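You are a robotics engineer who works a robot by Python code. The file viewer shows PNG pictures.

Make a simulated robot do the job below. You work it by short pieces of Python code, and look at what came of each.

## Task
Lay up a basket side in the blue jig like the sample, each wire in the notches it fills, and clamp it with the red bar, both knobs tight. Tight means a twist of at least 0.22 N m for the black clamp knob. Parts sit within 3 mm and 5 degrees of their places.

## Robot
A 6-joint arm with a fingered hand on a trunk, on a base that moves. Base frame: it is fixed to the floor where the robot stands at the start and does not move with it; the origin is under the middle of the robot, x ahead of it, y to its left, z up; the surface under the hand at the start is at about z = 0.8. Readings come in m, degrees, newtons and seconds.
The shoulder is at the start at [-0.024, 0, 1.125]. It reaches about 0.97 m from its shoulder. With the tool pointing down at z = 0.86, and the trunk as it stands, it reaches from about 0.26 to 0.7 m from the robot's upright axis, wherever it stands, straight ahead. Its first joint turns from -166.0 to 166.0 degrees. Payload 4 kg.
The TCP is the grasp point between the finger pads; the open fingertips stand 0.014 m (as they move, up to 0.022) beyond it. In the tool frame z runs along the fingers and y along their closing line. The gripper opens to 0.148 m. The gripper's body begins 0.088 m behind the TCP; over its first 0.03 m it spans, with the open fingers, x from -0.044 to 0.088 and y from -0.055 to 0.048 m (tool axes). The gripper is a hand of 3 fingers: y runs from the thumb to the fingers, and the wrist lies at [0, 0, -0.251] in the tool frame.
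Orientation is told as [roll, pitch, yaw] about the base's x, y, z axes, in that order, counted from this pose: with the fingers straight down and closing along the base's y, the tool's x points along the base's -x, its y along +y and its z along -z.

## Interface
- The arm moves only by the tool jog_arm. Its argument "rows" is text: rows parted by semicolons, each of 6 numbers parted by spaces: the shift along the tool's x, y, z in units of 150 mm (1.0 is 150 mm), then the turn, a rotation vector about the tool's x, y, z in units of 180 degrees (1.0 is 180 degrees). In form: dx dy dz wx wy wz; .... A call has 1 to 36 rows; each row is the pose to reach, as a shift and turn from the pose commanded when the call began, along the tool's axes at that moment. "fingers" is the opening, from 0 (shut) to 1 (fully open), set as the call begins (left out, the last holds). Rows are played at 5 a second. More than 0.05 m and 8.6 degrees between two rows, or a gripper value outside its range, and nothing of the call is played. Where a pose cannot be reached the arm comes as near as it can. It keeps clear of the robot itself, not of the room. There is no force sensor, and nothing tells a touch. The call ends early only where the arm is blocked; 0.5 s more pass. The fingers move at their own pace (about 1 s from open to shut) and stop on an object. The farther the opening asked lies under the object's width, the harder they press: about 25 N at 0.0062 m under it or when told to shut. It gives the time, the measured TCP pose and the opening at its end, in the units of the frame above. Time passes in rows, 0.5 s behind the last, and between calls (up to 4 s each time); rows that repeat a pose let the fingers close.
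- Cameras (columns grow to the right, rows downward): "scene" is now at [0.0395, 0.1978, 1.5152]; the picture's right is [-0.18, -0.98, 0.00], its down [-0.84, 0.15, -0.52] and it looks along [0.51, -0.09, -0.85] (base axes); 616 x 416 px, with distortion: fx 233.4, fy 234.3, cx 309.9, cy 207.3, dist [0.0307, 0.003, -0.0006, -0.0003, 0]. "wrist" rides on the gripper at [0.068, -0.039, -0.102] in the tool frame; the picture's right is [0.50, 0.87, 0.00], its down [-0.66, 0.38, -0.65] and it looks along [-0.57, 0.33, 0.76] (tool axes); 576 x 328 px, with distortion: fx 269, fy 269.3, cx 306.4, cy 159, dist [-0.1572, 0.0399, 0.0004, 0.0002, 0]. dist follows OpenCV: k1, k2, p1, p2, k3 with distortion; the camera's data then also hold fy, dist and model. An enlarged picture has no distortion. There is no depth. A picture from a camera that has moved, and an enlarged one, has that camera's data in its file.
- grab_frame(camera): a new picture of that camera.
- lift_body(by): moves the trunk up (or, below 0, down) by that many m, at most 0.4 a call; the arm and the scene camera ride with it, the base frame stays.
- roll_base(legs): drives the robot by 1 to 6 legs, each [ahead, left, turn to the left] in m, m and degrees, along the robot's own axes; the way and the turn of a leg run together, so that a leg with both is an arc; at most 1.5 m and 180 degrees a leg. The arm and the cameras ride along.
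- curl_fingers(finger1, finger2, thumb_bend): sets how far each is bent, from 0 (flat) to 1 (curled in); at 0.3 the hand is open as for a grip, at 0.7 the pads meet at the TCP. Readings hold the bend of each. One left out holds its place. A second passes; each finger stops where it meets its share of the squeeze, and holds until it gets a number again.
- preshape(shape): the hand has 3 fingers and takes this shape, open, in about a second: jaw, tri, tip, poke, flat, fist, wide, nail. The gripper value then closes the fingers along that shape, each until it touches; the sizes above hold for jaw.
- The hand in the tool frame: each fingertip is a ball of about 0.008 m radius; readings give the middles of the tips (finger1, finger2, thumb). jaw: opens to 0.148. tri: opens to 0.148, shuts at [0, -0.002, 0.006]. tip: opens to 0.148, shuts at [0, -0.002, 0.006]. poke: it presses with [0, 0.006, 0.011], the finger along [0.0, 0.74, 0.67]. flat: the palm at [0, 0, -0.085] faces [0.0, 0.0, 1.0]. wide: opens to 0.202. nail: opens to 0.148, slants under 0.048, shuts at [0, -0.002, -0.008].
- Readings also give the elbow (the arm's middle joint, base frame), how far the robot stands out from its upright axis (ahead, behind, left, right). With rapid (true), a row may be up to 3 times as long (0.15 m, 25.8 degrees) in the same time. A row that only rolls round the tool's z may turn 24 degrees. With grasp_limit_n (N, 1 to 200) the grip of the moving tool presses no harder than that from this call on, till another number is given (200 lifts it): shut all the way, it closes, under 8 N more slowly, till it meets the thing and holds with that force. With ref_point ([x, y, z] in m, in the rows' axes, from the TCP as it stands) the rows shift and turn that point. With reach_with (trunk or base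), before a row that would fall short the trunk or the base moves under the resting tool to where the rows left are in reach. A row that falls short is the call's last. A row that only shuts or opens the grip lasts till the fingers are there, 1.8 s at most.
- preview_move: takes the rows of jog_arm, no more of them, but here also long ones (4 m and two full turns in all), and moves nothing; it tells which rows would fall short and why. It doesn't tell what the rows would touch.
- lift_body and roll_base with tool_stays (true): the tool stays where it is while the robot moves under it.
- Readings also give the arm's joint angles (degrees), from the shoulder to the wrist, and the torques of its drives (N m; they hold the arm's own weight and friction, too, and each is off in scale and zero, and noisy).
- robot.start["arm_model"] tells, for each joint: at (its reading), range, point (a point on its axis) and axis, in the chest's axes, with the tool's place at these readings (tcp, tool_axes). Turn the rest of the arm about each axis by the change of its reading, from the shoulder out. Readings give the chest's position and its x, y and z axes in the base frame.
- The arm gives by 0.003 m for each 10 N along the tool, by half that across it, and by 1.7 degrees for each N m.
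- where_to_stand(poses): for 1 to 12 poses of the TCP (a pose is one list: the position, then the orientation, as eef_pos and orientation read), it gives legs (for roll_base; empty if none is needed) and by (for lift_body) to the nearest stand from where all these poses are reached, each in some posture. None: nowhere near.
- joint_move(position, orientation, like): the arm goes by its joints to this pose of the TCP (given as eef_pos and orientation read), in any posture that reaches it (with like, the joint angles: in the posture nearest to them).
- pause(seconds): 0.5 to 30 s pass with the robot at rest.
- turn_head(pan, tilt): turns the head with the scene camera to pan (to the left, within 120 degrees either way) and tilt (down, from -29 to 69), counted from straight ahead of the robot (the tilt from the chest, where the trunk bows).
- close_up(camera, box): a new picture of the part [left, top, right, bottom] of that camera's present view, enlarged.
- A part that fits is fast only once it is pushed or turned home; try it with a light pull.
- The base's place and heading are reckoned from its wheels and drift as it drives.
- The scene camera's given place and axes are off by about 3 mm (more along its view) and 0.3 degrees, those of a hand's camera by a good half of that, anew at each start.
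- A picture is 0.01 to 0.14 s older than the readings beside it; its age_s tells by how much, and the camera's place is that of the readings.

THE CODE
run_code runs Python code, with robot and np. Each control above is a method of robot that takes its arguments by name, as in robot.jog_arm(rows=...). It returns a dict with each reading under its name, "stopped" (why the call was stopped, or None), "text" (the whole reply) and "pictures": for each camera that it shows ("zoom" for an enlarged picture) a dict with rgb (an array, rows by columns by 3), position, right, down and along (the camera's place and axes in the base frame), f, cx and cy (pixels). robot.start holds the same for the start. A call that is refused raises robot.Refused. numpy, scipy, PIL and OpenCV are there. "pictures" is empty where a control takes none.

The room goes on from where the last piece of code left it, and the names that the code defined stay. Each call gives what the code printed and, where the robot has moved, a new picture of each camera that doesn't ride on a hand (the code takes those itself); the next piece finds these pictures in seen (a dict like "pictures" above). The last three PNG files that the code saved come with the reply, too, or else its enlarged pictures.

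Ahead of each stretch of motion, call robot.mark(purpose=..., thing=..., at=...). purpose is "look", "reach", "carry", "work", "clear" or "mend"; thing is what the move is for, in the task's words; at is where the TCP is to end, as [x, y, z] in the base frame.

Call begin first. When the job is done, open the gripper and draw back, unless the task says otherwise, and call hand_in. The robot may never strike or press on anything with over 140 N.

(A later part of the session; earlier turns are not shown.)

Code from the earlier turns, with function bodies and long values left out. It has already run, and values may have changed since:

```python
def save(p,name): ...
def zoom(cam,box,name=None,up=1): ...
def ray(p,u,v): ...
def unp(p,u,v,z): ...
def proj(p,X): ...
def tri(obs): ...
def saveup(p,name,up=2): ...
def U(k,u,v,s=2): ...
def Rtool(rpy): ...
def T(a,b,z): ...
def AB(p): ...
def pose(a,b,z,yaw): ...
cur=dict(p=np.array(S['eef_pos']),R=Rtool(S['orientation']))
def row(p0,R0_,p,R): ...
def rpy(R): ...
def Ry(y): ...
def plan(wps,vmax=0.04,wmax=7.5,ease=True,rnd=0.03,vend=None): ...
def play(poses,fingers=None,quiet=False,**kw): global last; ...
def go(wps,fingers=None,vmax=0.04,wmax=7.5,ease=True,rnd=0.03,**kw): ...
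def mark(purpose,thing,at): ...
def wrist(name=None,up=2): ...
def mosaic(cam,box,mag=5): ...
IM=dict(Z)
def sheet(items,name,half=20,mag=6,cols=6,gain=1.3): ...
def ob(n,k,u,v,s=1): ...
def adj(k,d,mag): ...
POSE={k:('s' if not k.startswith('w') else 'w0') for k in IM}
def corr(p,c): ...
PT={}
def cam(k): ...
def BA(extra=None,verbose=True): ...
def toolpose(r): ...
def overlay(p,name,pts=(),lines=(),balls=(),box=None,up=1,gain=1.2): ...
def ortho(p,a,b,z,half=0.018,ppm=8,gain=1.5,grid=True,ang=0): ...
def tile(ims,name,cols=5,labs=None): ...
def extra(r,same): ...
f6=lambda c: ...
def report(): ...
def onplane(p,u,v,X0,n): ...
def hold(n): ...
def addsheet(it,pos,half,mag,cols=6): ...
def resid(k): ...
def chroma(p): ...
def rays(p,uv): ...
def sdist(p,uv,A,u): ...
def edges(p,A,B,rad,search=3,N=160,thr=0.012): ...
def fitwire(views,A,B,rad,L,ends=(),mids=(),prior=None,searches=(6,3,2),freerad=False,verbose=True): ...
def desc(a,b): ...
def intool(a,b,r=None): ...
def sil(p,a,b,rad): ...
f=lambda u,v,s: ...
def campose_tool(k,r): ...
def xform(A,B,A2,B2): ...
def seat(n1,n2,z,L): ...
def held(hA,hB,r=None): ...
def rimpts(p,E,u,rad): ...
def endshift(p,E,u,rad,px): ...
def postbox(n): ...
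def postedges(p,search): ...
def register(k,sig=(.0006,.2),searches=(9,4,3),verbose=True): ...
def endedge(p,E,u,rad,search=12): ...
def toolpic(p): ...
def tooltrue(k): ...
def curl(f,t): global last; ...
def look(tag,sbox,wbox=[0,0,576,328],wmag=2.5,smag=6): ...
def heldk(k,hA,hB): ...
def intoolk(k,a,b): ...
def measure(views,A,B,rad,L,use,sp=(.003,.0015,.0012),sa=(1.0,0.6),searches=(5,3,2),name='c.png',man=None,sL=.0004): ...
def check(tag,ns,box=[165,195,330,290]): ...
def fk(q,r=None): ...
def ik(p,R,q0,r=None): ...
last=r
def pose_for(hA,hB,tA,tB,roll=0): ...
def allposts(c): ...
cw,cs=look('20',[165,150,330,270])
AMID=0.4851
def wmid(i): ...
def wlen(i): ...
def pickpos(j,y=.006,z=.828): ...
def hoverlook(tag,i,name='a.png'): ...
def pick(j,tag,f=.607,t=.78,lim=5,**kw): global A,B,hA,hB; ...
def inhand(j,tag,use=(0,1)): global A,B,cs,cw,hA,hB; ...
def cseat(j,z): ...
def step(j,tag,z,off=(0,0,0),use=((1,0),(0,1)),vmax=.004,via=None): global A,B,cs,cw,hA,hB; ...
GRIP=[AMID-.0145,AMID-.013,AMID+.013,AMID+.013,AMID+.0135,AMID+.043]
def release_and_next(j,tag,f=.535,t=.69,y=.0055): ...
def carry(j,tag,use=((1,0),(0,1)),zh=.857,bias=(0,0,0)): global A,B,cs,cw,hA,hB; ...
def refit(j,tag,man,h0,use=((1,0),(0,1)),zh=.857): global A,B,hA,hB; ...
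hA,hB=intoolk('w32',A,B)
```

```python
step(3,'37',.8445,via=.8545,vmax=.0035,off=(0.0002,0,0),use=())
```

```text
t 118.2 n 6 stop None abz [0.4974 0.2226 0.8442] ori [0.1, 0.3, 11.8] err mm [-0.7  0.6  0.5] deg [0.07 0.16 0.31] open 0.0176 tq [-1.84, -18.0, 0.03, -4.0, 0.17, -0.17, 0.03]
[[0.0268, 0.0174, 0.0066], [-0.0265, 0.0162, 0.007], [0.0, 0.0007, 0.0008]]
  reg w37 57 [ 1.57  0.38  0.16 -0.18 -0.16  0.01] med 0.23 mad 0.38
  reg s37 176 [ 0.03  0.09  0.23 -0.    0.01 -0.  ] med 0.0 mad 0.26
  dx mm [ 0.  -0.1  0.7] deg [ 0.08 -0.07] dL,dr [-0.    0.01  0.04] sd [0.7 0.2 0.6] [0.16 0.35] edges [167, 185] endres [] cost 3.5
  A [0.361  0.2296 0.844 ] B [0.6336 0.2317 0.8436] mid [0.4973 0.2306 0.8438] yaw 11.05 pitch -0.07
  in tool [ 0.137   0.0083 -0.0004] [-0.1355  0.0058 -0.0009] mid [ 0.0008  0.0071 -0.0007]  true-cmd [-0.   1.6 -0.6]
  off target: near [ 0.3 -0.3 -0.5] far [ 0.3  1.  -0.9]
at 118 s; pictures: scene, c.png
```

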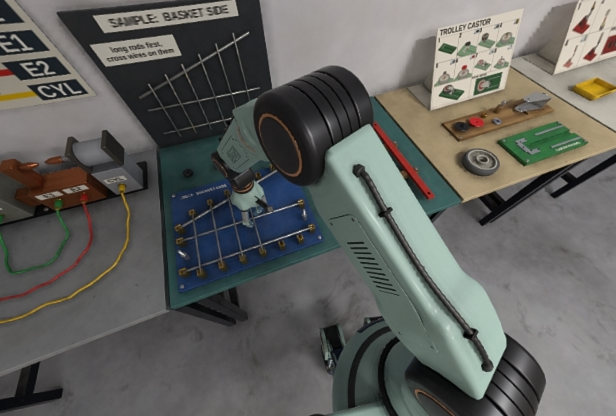

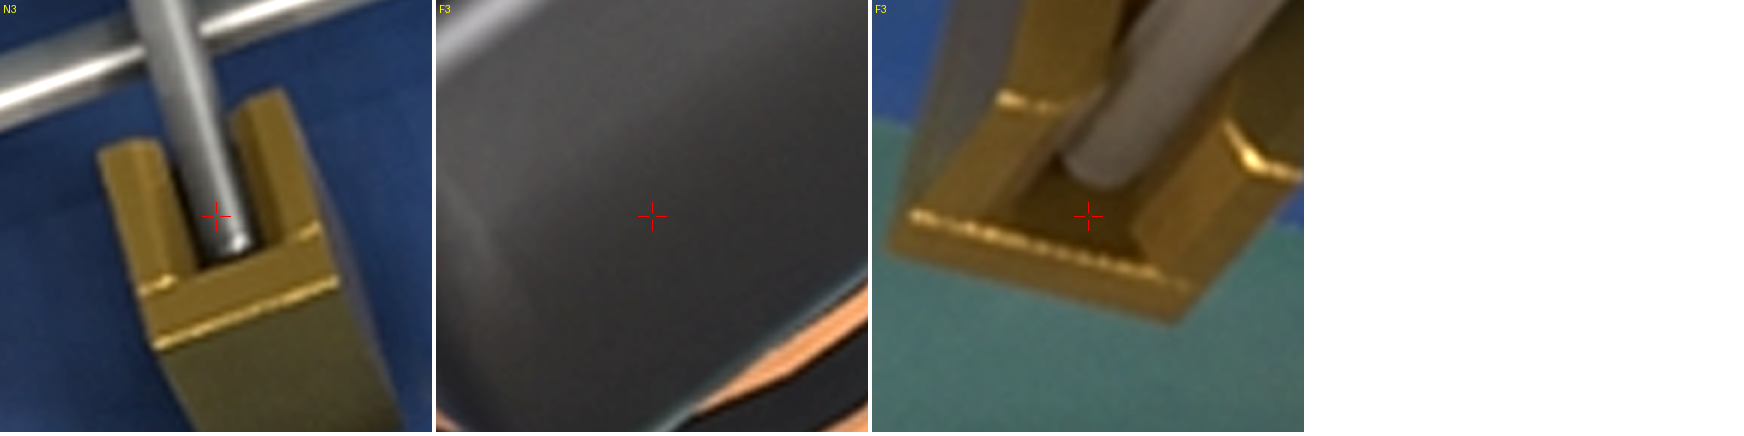

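```python
GRIP[4]=AMID+.0143
cs=release_and_next(3,'38',t=.69,y=.0062)
```

```text
curl t 119.5 [[0.0341, 0.0195, 0.0062], [-0.0332, 0.0187, 0.006], [0.0006, -0.0102, 0.0058]] [0.53, 0.54, 0.69] 0.0302 None
t 123.3 n 17 stop None abz [ 0.5494 -0.2562  0.8524] ori [-0.1, 0.1, 10.8] err mm [ 1.4  0.9 -2.6] deg [-0.12  0.08  0.05] open 0.0303 tq [-0.41, -18.85, -0.03, -5.31, -0.18, -0.16, 0.16]
[[0.0341, 0.0195, 0.0062], [-0.034, 0.02, 0.0056], [0.0006, -0.0102, 0.0058]]
pic [ 0.5501 -0.2564  0.8524]
at 123 s; pictures: scene, a.png, c.png
```

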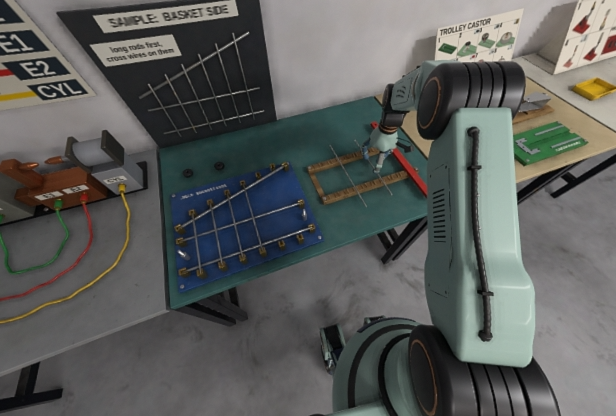

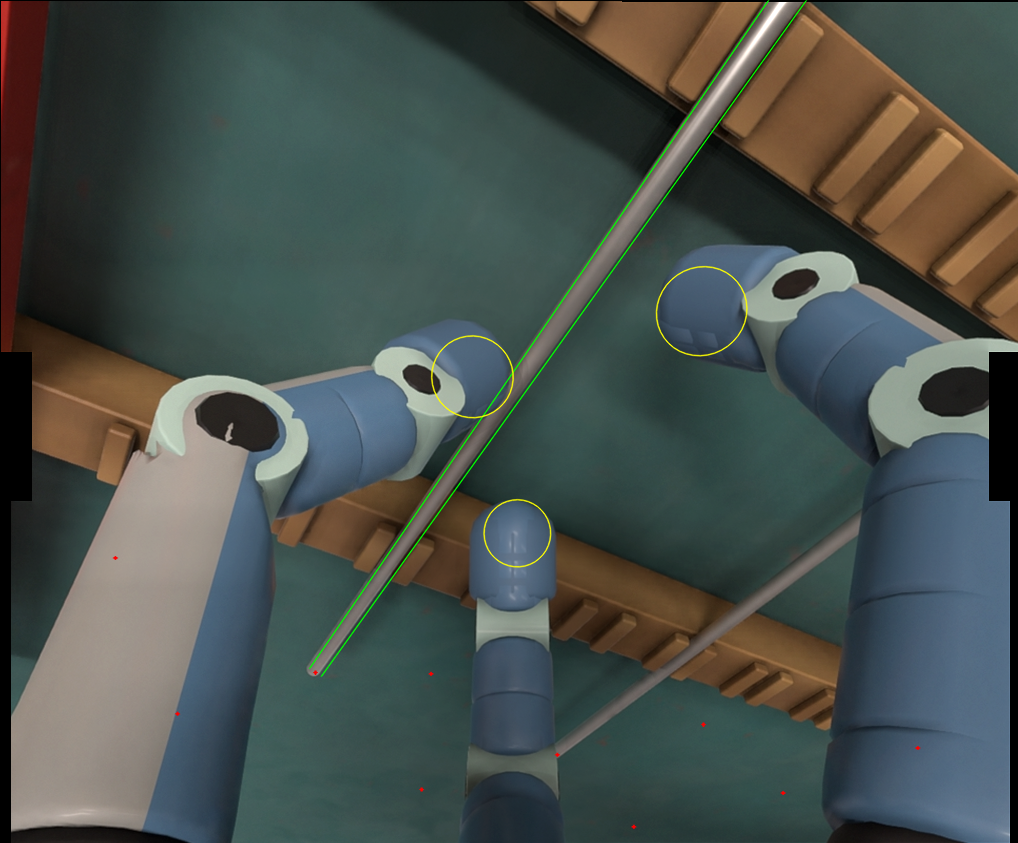

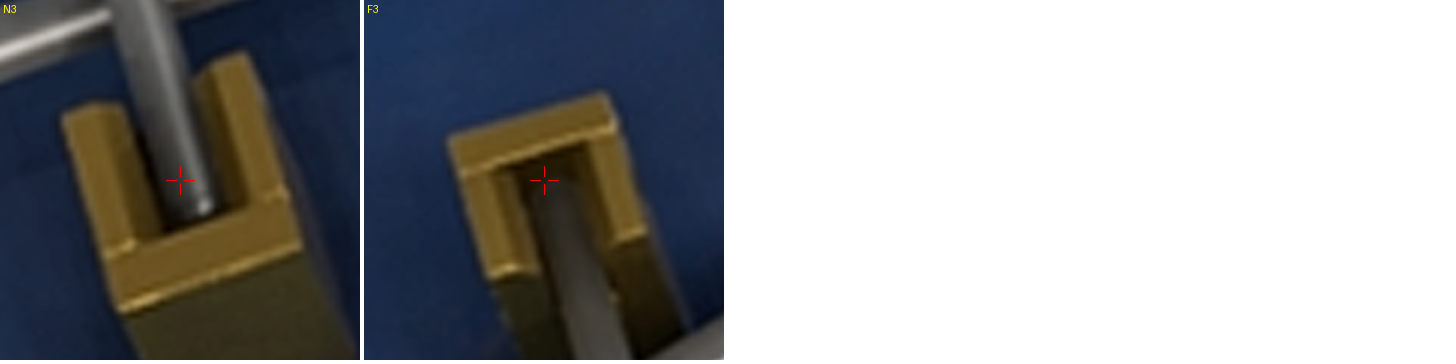

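```python
pick(4,'39',f=.609,t=.78,y=.0065,z=.828,lim=6)
inhand(4,'39',use=(0,))
```

```text
t 124.7 n 5 stop None abz [ 0.5492 -0.2579  0.8275] ori [-0.1, 0.0, 10.8] err mm [ 1.2 -0.5 -0.5] deg [-0.1  -0.02  0.05] open 0.0303 tq [0.29, -20.0, 0.22, -5.26, -0.05, -0.18, 0.12]
curl t 126.0 [[0.0278, 0.0173, 0.0068], [-0.0267, 0.0175, 0.0059], [-0.0003, 0.0012, 0.0015]] [0.56, 0.57, 0.76] 0.0178 None
pic [ 0.549  -0.2599  0.8268] read [ 0.55   -0.2582  0.8271] cmd [ 0.548  -0.2574  0.828 ]
[0.1392 0.0075 0.0008] [-0.1528  0.0076  0.0008]
t 127.4 n 5 stop None abz [ 0.549  -0.2562  0.8529] ori [-0.1, 0.0, 10.8] err mm [ 1.   1.2 -0.1] deg [-0.1  -0.02  0.05] open 0.0174 tq [0.2, -19.86, 0.19, -6.16, -0.11, -0.05, 0.09]
[[0.0269, 0.0187, 0.0074], [-0.0273, 0.0171, 0.007], [-0.0002, 0.0018, 0.0001]] [0.56, 0.57, 0.82]
  dx mm [-1.   1.8  2.6] deg [-0.65  1.02] dL,dr [0.02 0.01 0.01] sd [0.4 0.1 0.3] [0.11 0.2 ] edges [243, 254] endres [-0.1] cost 2.2
  A [ 0.4098 -0.2462  0.8515] B [ 0.7017 -0.2482  0.8565] mid [ 0.5558 -0.2472  0.854 ] yaw 10.2 pitch 0.98
  in tool [0.1402 0.0109 0.0008] [-0.1517  0.0077 -0.0044] mid [-0.0058  0.0093 -0.0018]  true-cmd [ 2.   0.8 -0.8]
at 127 s; pictures: scene, a.png, c.png, b.png
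```

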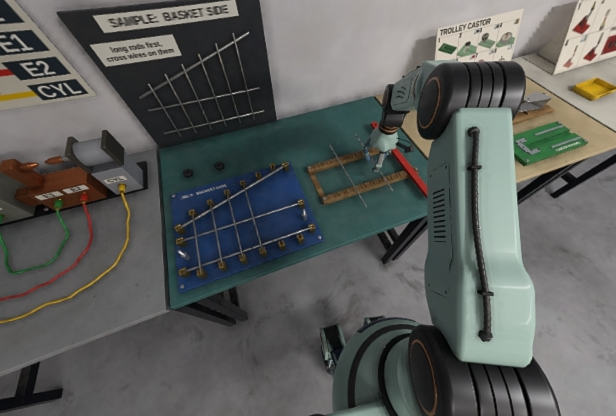

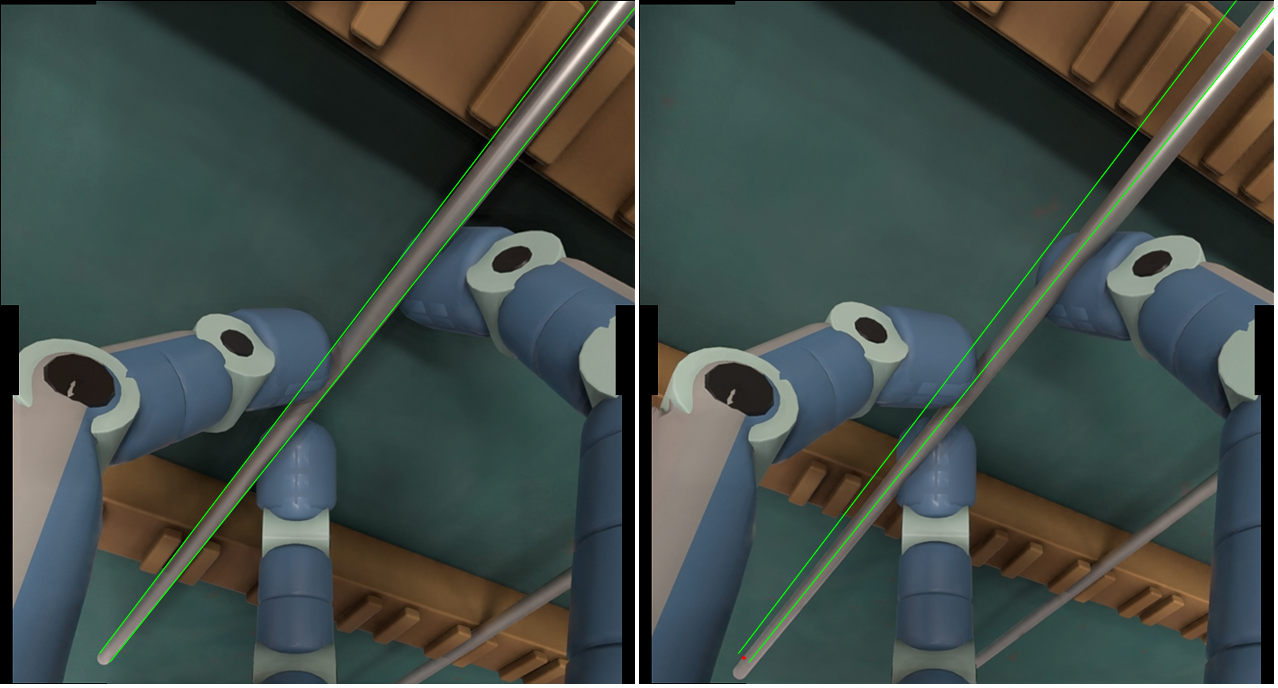

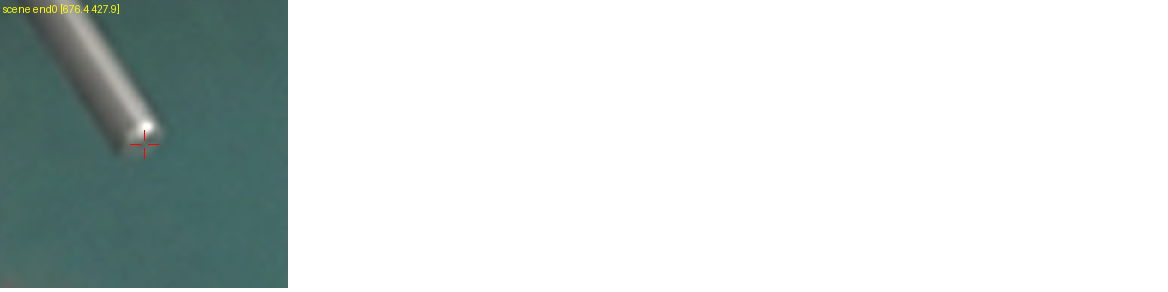

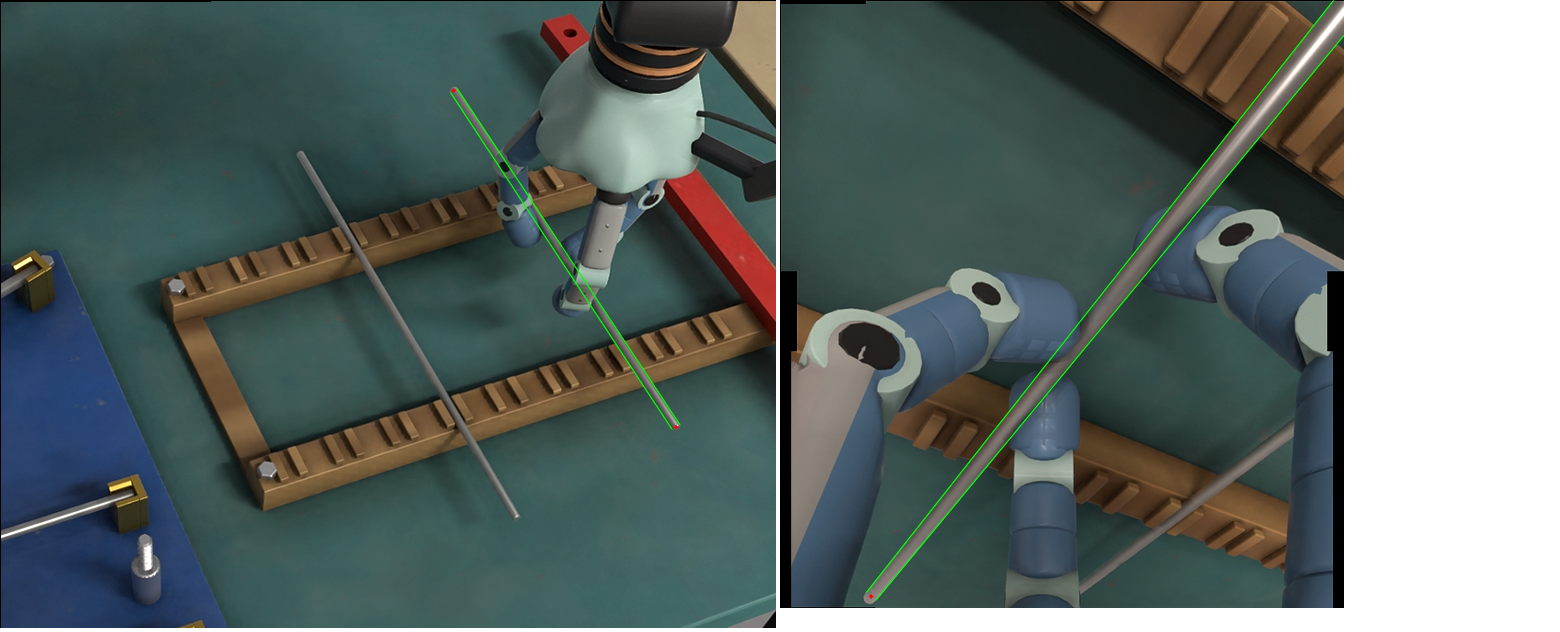

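```python
r=go([(cur['p']+[0,0,.035],cur['R'])],vmax=0.015)
print(r['fingertips'],r['bend'])
k='w39c';IM[k]=mosaic('wrist',[190,0,440,290],2.5);POSE[k]=k
A,B=heldk(k,hA,hB);overlay(cam(k),'a.png',pts=[B],lines=sil(cam(k),A,B,.0025),up=1.3)
```

```text
t 128.8 n 5 stop None abz [ 0.5491 -0.2568  0.8881] ori [-0.1, 0.0, 10.8] err mm [1.1 0.6 0.1] deg [-0.1  -0.02  0.05] open 0.0173 tq [0.12, -19.2, 0.07, -6.12, -0.07, 0.01, 0.11]
[[0.0269, 0.0187, 0.0074], [-0.0273, 0.0171, 0.007], [-0.0002, 0.0018, 0.0001]] [0.56, 0.57, 0.79]
at 129 s; pictures: scene, a.png
```

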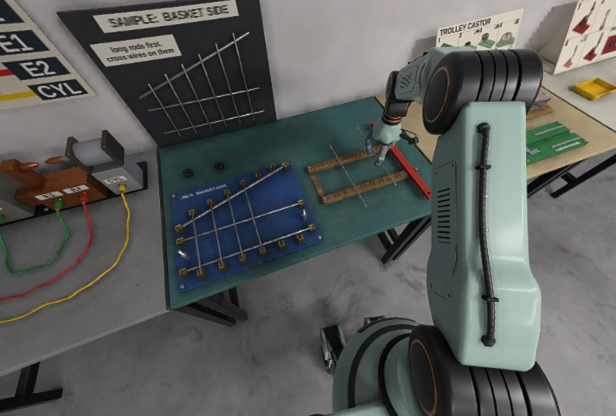

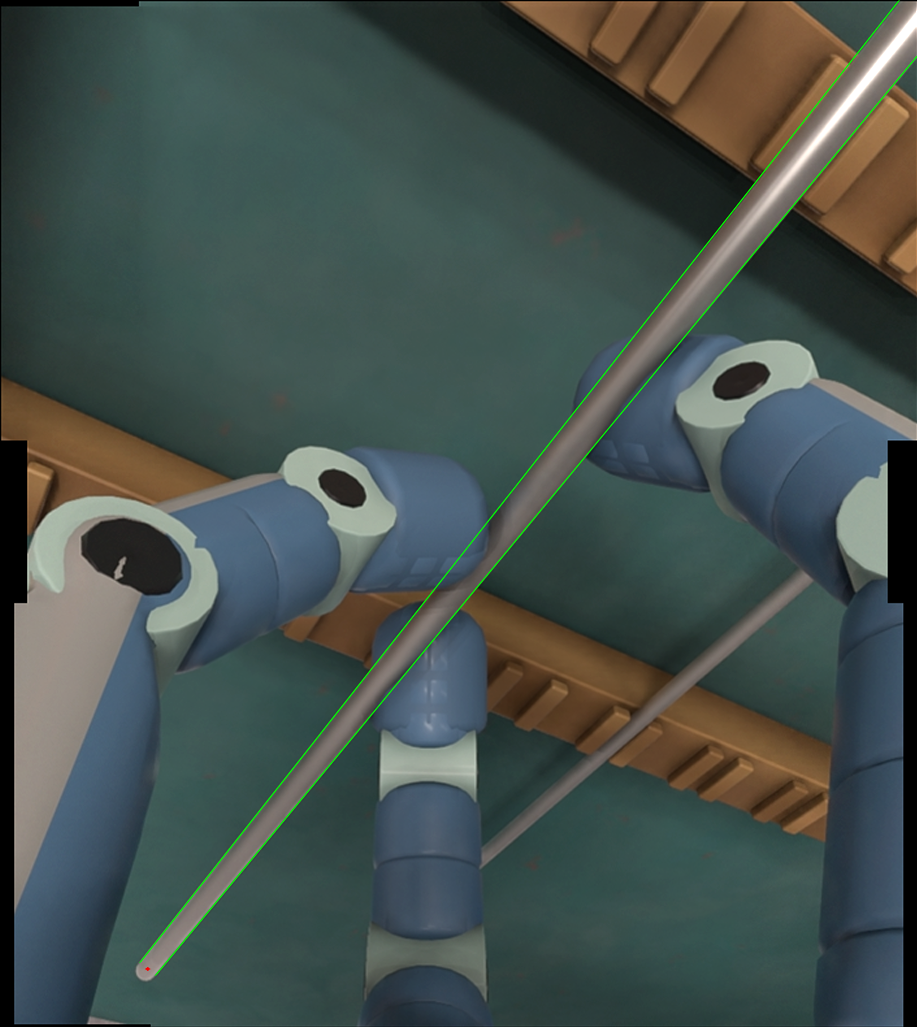

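```python
h0=(hA.copy(),hB.copy())
carry(4,'40',zh=.859,bias=(0,-.0012,0))
```

```text
t 132.2 n 15 stop None abz [0.5028 0.161  0.8573] ori [0.1, 0.9, 11.7] err mm [1.3 1.3 0. ] deg [ 0.12 -0.1   0.29] open 0.0172 tq [-1.69, -17.93, -0.01, -4.06, 0.02, -0.17, 0.13]
[[0.0269, 0.0187, 0.0074], [-0.0273, 0.0171, 0.007], [-0.0002, 0.0018, 0.0001]]
  reg w40 64 [ 0.   -0.35  1.02 -0.04  0.02 -0.16] med 0.44 mad 0.51
  reg s40 179 [ 0.05  0.11  0.13 -0.01  0.02 -0.  ] med -0.0 mad 0.25
  A [0.3618 0.1685 0.8593] B [0.6538 0.1714 0.8589] mid [0.5078 0.17   0.8591] yaw 11.16 pitch -0.08
  dx mm [0.2 0.4 0.1] deg [-0.34  0.2 ] dL,dr [0.01 0.01 0.02] sd [0.4 0.2 0.3] [0.09 0.14] edges [245, 177] endres [ 0.  -0.1] cost 2.6
  A [0.362  0.1698 0.8589] B [0.654  0.171  0.8595] mid [0.508  0.1704 0.8592] yaw 10.82 pitch 0.12
  in tool [0.14   0.0122 0.0012] [-0.1519  0.0073 -0.005 ] mid [-0.006   0.0097 -0.0019]  true-cmd [0.7 0.9 0.1]
  off target: near [ 0.8  0.1 -0.1] far [0.8 0.3 0.5]
at 132 s; pictures: scene, c.png, b.png
```

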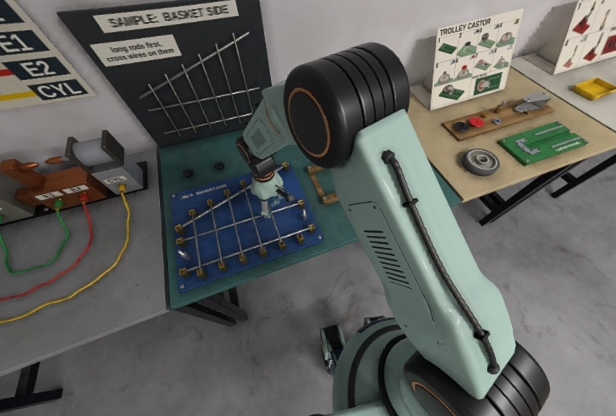

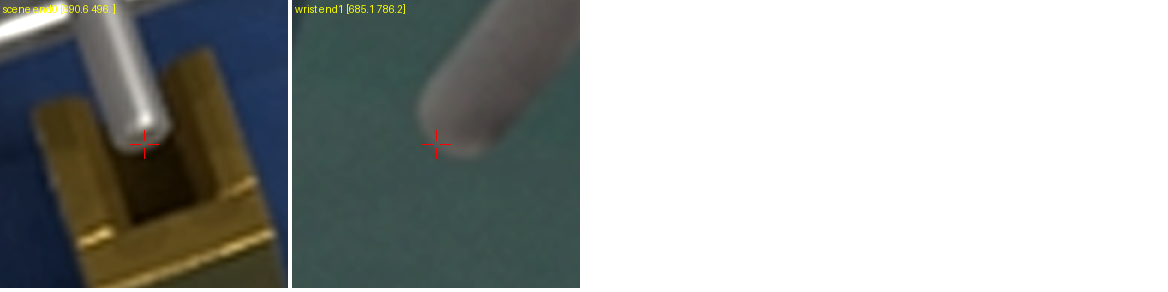

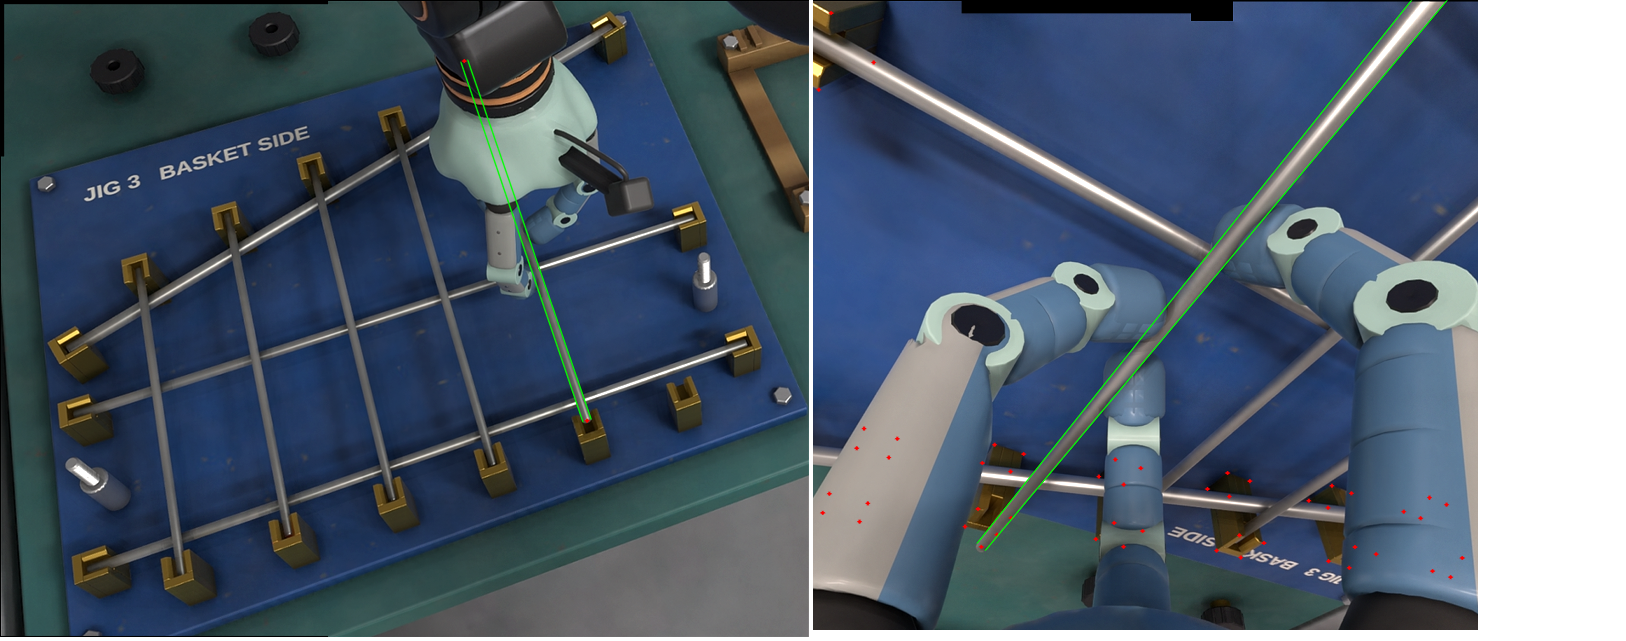

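```python
step(4,'41',.845,via=.8545,vmax=.0035,off=(-0.0003,0,0),use=())
```

```text
t 133.9 n 7 stop None abz [0.501  0.1601 0.8434] ori [0.1, 0.9, 11.7] err mm [0.6 0.6 0.3] deg [ 0.14 -0.21  0.34] open 0.0172 tq [-1.75, -17.86, 0.13, -4.23, -0.06, -0.12, 0.04]
[[0.0269, 0.0187, 0.0074], [-0.0273, 0.0171, 0.007], [-0.0005, 0.0025, -0.0005]]
  reg w41 72 [-0.9   0.07 -0.08  0.07  0.11 -0.03] med 0.24 mad 0.5
  reg s41 177 [ 0.05  0.12  0.14 -0.01  0.02  0.  ] med 0.0 mad 0.25
  dx mm [ 0.   0.2 -0.2] deg [-0.06  0.09] dL,dr [0.   0.01 0.02] sd [0.7 0.2 0.4] [0.14 0.28] edges [226, 181] endres [] cost 2.5
  A [0.3605 0.1697 0.8437] B [0.6525 0.1708 0.8451] mid [0.5065 0.1702 0.8444] yaw 10.8 pitch 0.28
  in tool [0.14   0.0126 0.0016] [-0.1519  0.0073 -0.0051] mid [-0.006   0.01   -0.0017]  true-cmd [ 0.3  0.7 -0.4]
  off target: near [-0.7 -0.  -1.3] far [-0.7  0.1  0.1]
at 134 s; pictures: scene, c.png
```

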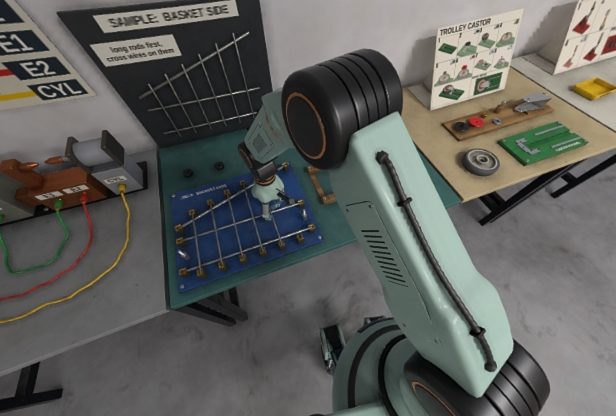

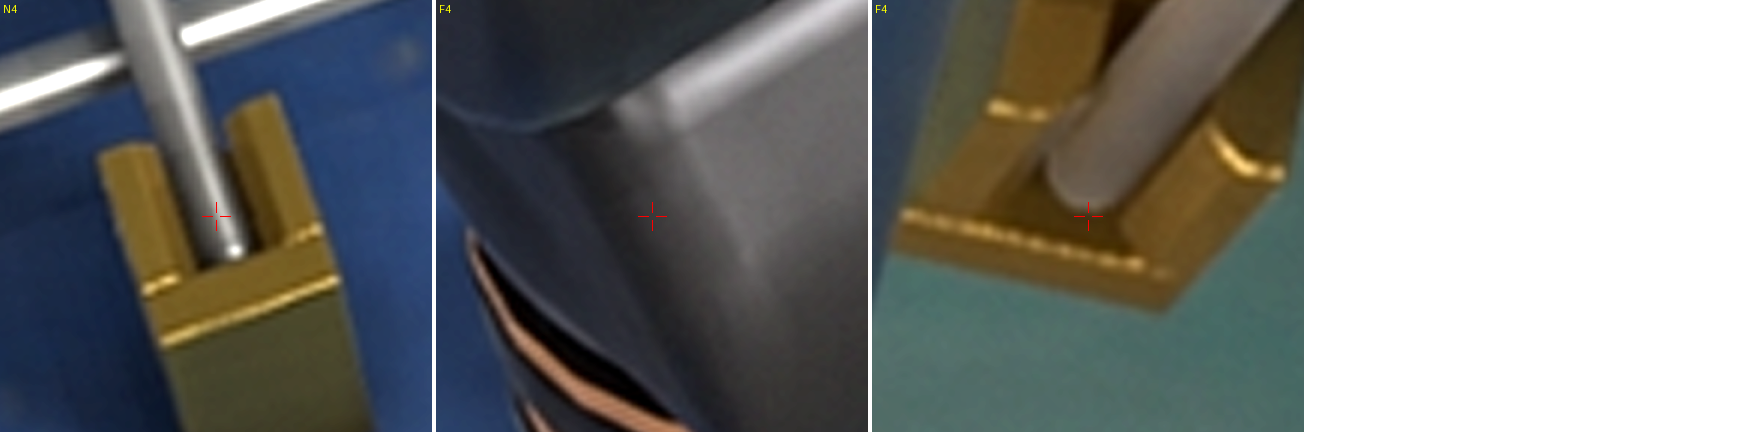

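```python
GRIP[5]=AMID+.035
cs=release_and_next(4,'42',f=.51,t=.66,y=.002)
```

```text
curl t 135.2 [[0.0359, 0.0217, 0.0059], [-0.0356, 0.0207, 0.0063], [0.0002, -0.0135, 0.007]] [0.52, 0.52, 0.69] 0.0347 None
t 138.3 n 13 stop None abz [ 0.5591 -0.1463  0.857 ] ori [0.0, 0.3, 10.8] err mm [ 0.7 -1.2  2. ] deg [-0.06  0.29  0.05] open 0.0373 tq [-0.75, -18.95, 0.2, -4.84, -0.19, -0.15, 0.09]
[[0.0367, 0.0211, 0.006], [-0.0363, 0.0218, 0.0059], [0.0002, -0.0161, 0.0056]]
pic [ 0.5582 -0.1456  0.8556]
at 138 s; pictures: scene, a.png, c.png
```

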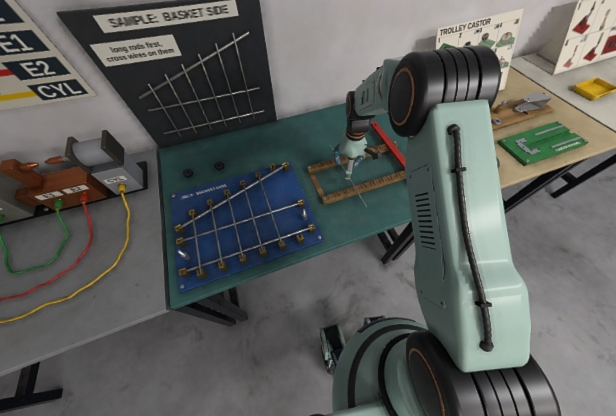

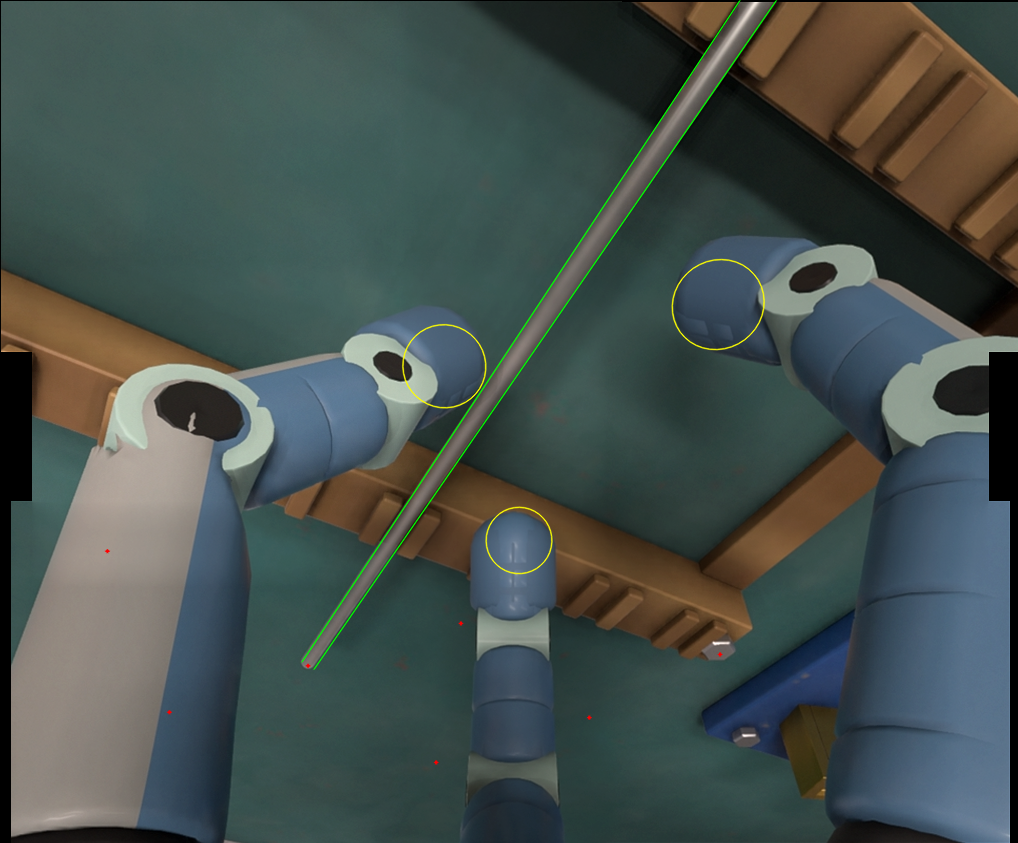

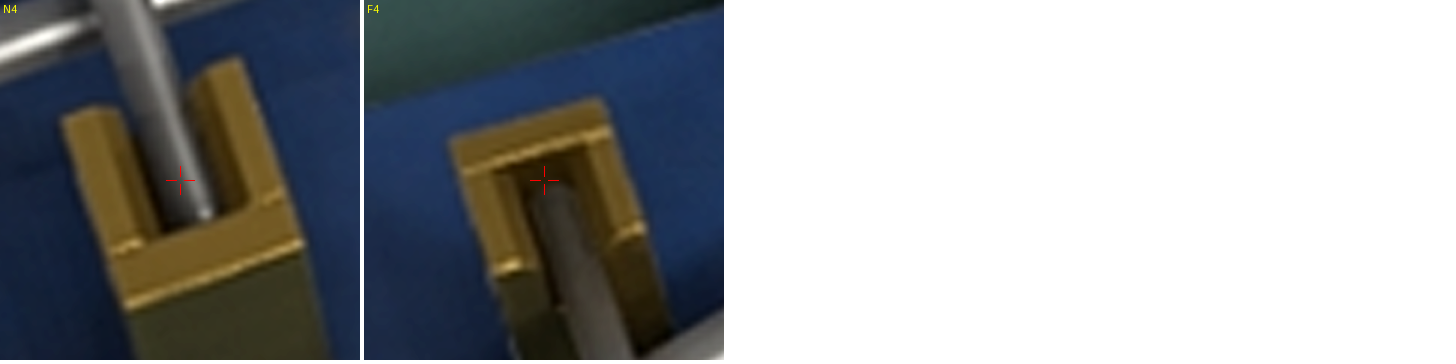

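```python
pick(5,'43',f=.648,t=.75,y=.002,z=.8282,lim=5)
inhand(5,'43',use=(0,))
```

```text
t 139.5 n 5 stop None abz [ 0.5596 -0.1447  0.8281] ori [-0.1, 0.2, 10.8] err mm [ 1.2  0.4 -0.1] deg [-0.14  0.18  0.05] open 0.0373 tq [-0.37, -19.5, 0.01, -4.53, -0.06, -0.15, 0.08]
curl t 140.8 [[0.0309, 0.0175, 0.008], [-0.0328, 0.0184, 0.008], [-0.0003, -0.0044, 0.0031]] [0.55, 0.54, 0.69] 0.0226 None
pic [ 0.5582 -0.1455  0.8277] read [ 0.5595 -0.1452  0.8281] cmd [ 0.5584 -0.1451  0.8282]
[0.1593 0.0021 0.0015] [-0.153   0.0023  0.0015]
t 142.3 n 5 stop None abz [ 0.5592 -0.1457  0.8532] ori [-0.1, 0.2, 10.8] err mm [ 0.8 -0.5 -0. ] deg [-0.14  0.18  0.05] open 0.0076 tq [-0.61, -18.43, 0.24, -4.6, -0.07, -0.19, 0.14]
[[0.0195, 0.0108, 0.0067], [-0.0212, 0.0115, 0.0066], [-0.0003, -0.0011, 0.0011]] [0.63, 0.61, 0.74]
  dx mm [-0.  -3.   1.9] deg [-0.67  1.02] dL,dr [-0.   -0.    0.01] sd [2.  0.2 0.5] [0.18 0.44] edges [81, 24] endres [] cost 7.6
  A [ 0.3994 -0.1438  0.8503] B [ 0.7116 -0.1472  0.8548] mid [ 0.5555 -0.1455  0.8525] yaw 9.99 pitch 0.82
  in tool [0.1593 0.0009 0.0023] [-0.1529 -0.0026 -0.0032] mid [ 0.0032 -0.0009 -0.0004]  true-cmd [ 0.3  0.5 -1.1]
at 142 s; pictures: scene, a.png, b.png
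```

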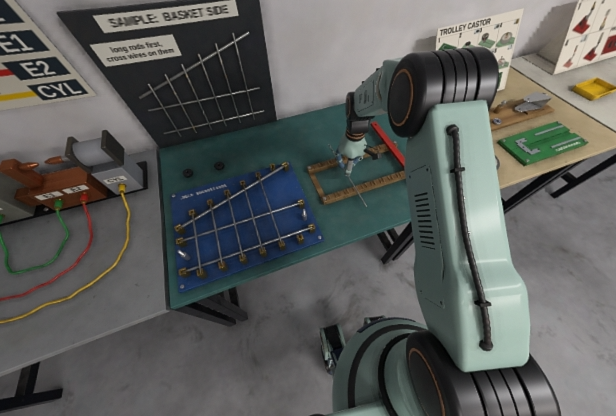

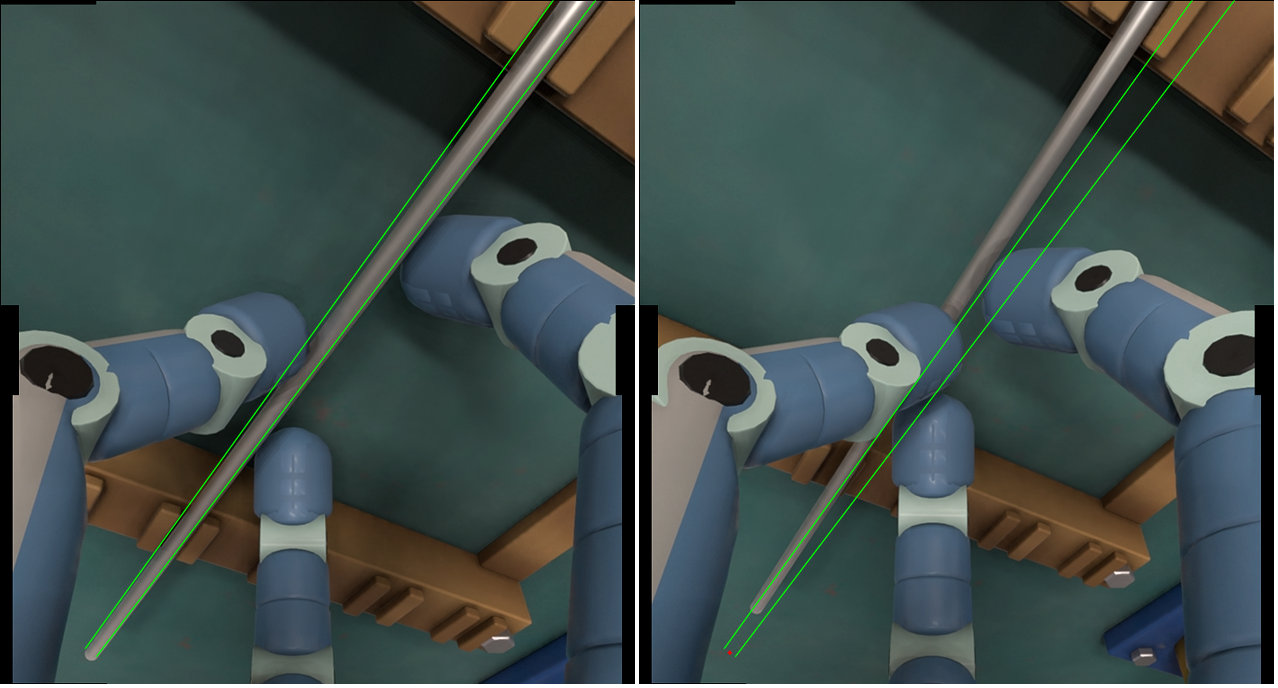

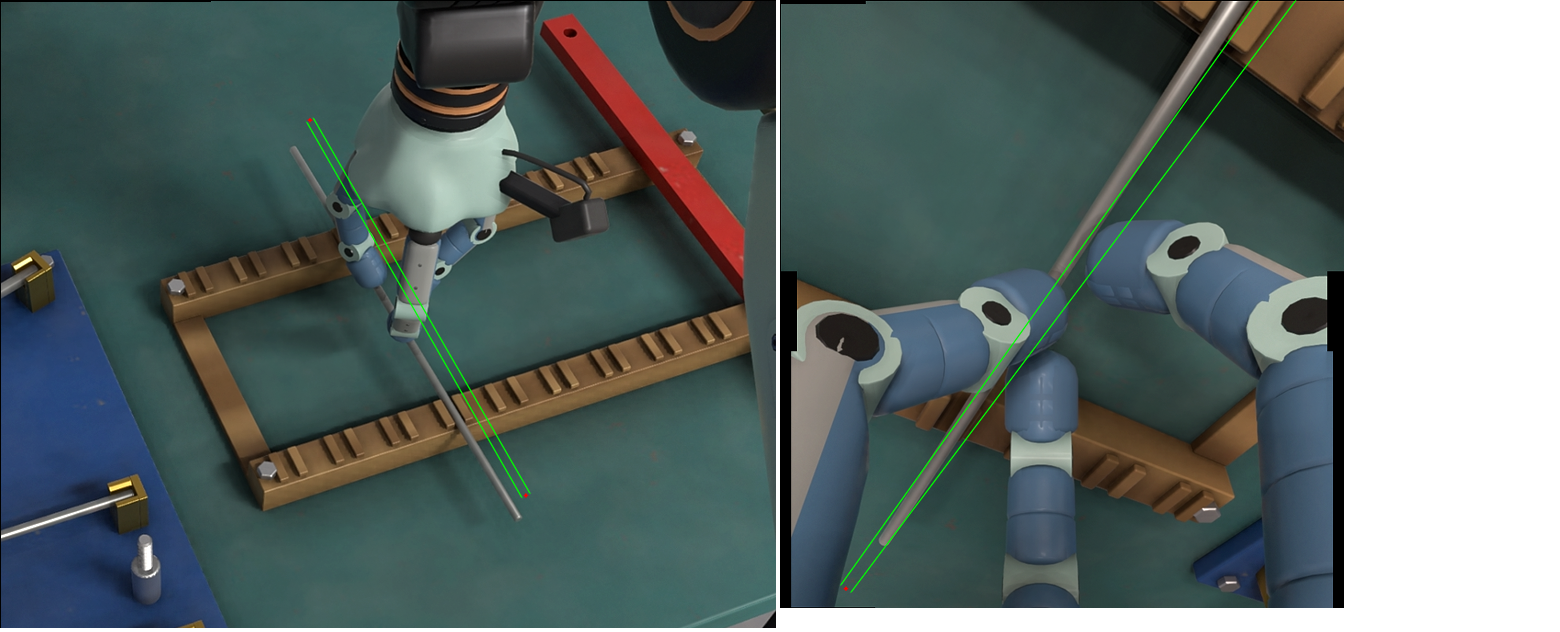

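```python
A,B=fitwire([cw,cs],PT['n3'],PT['f3'],.00253,wlen(3),mids=[(cw,(1235-780)/.8,5/.8),(cw,(885-780)/.8,540/.8)],ends=[(cs,0,518,516),(cs,1,294,149)],searches=())
A,B=measure([cw,cs],A,B,.00253,wlen(3),[(cs,0),(cs,1),(cw,1)],sp=(.003,.003,.003),sa=(2,2),searches=(6,4,2))
desc(PT['n3'],PT['f3'])
overlay(cs,'b.png',pts=[A,B],lines=sil(cs,A,B,.0025),box=[250,120,560,540],up=2.5)
```

```text
rad 0.00253
  A [ 0.3991 -0.1444  0.8277] B [ 0.7113 -0.1373  0.8323] mid [ 0.5552 -0.1408  0.83  ] yaw 11.9 pitch 0.85
  dx mm [ 0.3  0.1 -1.7] deg [0.24 0.28] dL,dr [0.35 0.   0.  ] sd [0.3 0.1 0.4] [0.11 0.15] edges [204, 241] endres [-0.7 -2.   1.6] cost 6.3
  A [ 0.3994 -0.1449  0.8253] B [ 0.7118 -0.1365  0.8314] mid [ 0.5556 -0.1407  0.8284] yaw 12.14 pitch 1.12
  A [ 0.3994 -0.1436  0.8265] B [ 0.7117 -0.1426  0.8265] mid [ 0.5555 -0.1431  0.8265] yaw 10.79 pitch 0.0
at 142 s; pictures: c.png, b.png
```

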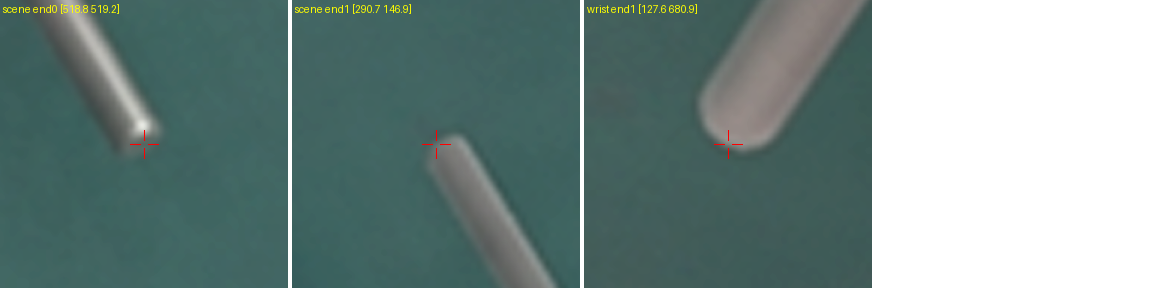

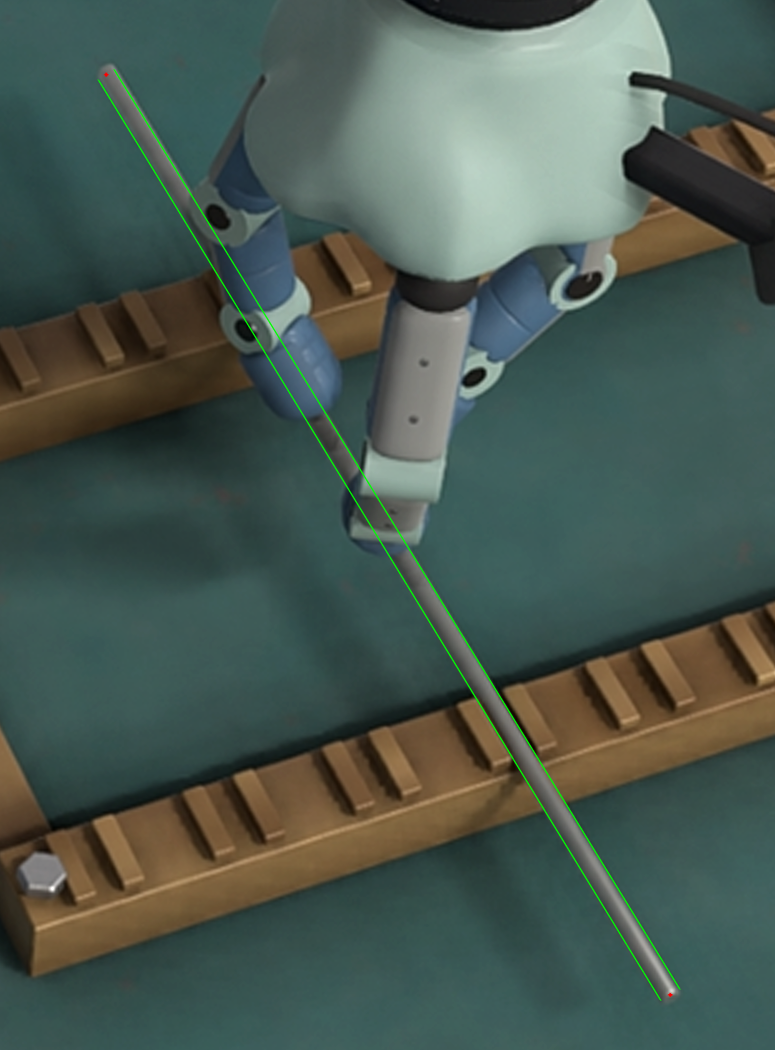

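```python
PT['n3'],PT['f3']=A.copy(),B.copy();L3=0.3123
PT['f3']=A+(B-A)/np.linalg.norm(B-A)*L3
pk=pickpos(5,y=.002,z=.8295)
mark('mend','cross wire 6',pk)
curl(.58,.66)
go([(pk,Ry(12.1))],vmax=0.012,grasp_limit_n=5)
print(last['fingertips'])
curl(.648,.75)
k='w44a';IM[k]=mosaic('wrist',[190,0,440,290],2.5);POSE[k]=k
p,R=tooltrue(k);pr,Rr=toolpose(last);print('pic',AB(p),'read',AB(pr),'cmd',AB(cur['p']))
p=(p+pr+cur['p'])/3;R=cur['R'];hA,hB=R.T@(PT['n3']-p),R.T@(PT['f3']-p);print(hA,hB)
overlay(cam(k),'a.png',lines=sil(cam(k),*heldk(k,hA,hB),.0025),up=1.3)
```

```text
curl t 143.6 [[0.0232, 0.012, 0.0053], [-0.0254, 0.0145, 0.0074], [-0.0007, -0.0107, 0.0046]] [0.6, 0.59, 0.68] 0.0182 None
t 144.7 n 4 stop None abz [ 0.5591 -0.141   0.8294] ori [-0.1, 0.4, 12.0] err mm [ 0.8  1.7 -0.1] deg [-0.18  0.37 -0.1 ] open 0.0262 tq [-0.87, -19.39, 0.16, -4.81, -0.09, -0.15, 0.09]
[[0.0268, 0.0161, 0.006], [-0.0272, 0.0156, 0.006], [-0.0001, -0.0148, 0.0056]]
curl t 146.0 [[0.0215, 0.0131, 0.0071], [-0.0224, 0.0136, 0.0063], [-0.0001, -0.0039, 0.0028]] [0.6, 0.6, 0.72] 0.0128 None
pic [ 0.5587 -0.1411  0.8295] read [ 0.559  -0.1413  0.8294] cmd [ 0.5583 -0.1427  0.8295]
[0.1593 0.001  0.0042] [-0.1529  0.0012 -0.0019]
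at 146 s; pictures: scene, a.png
```

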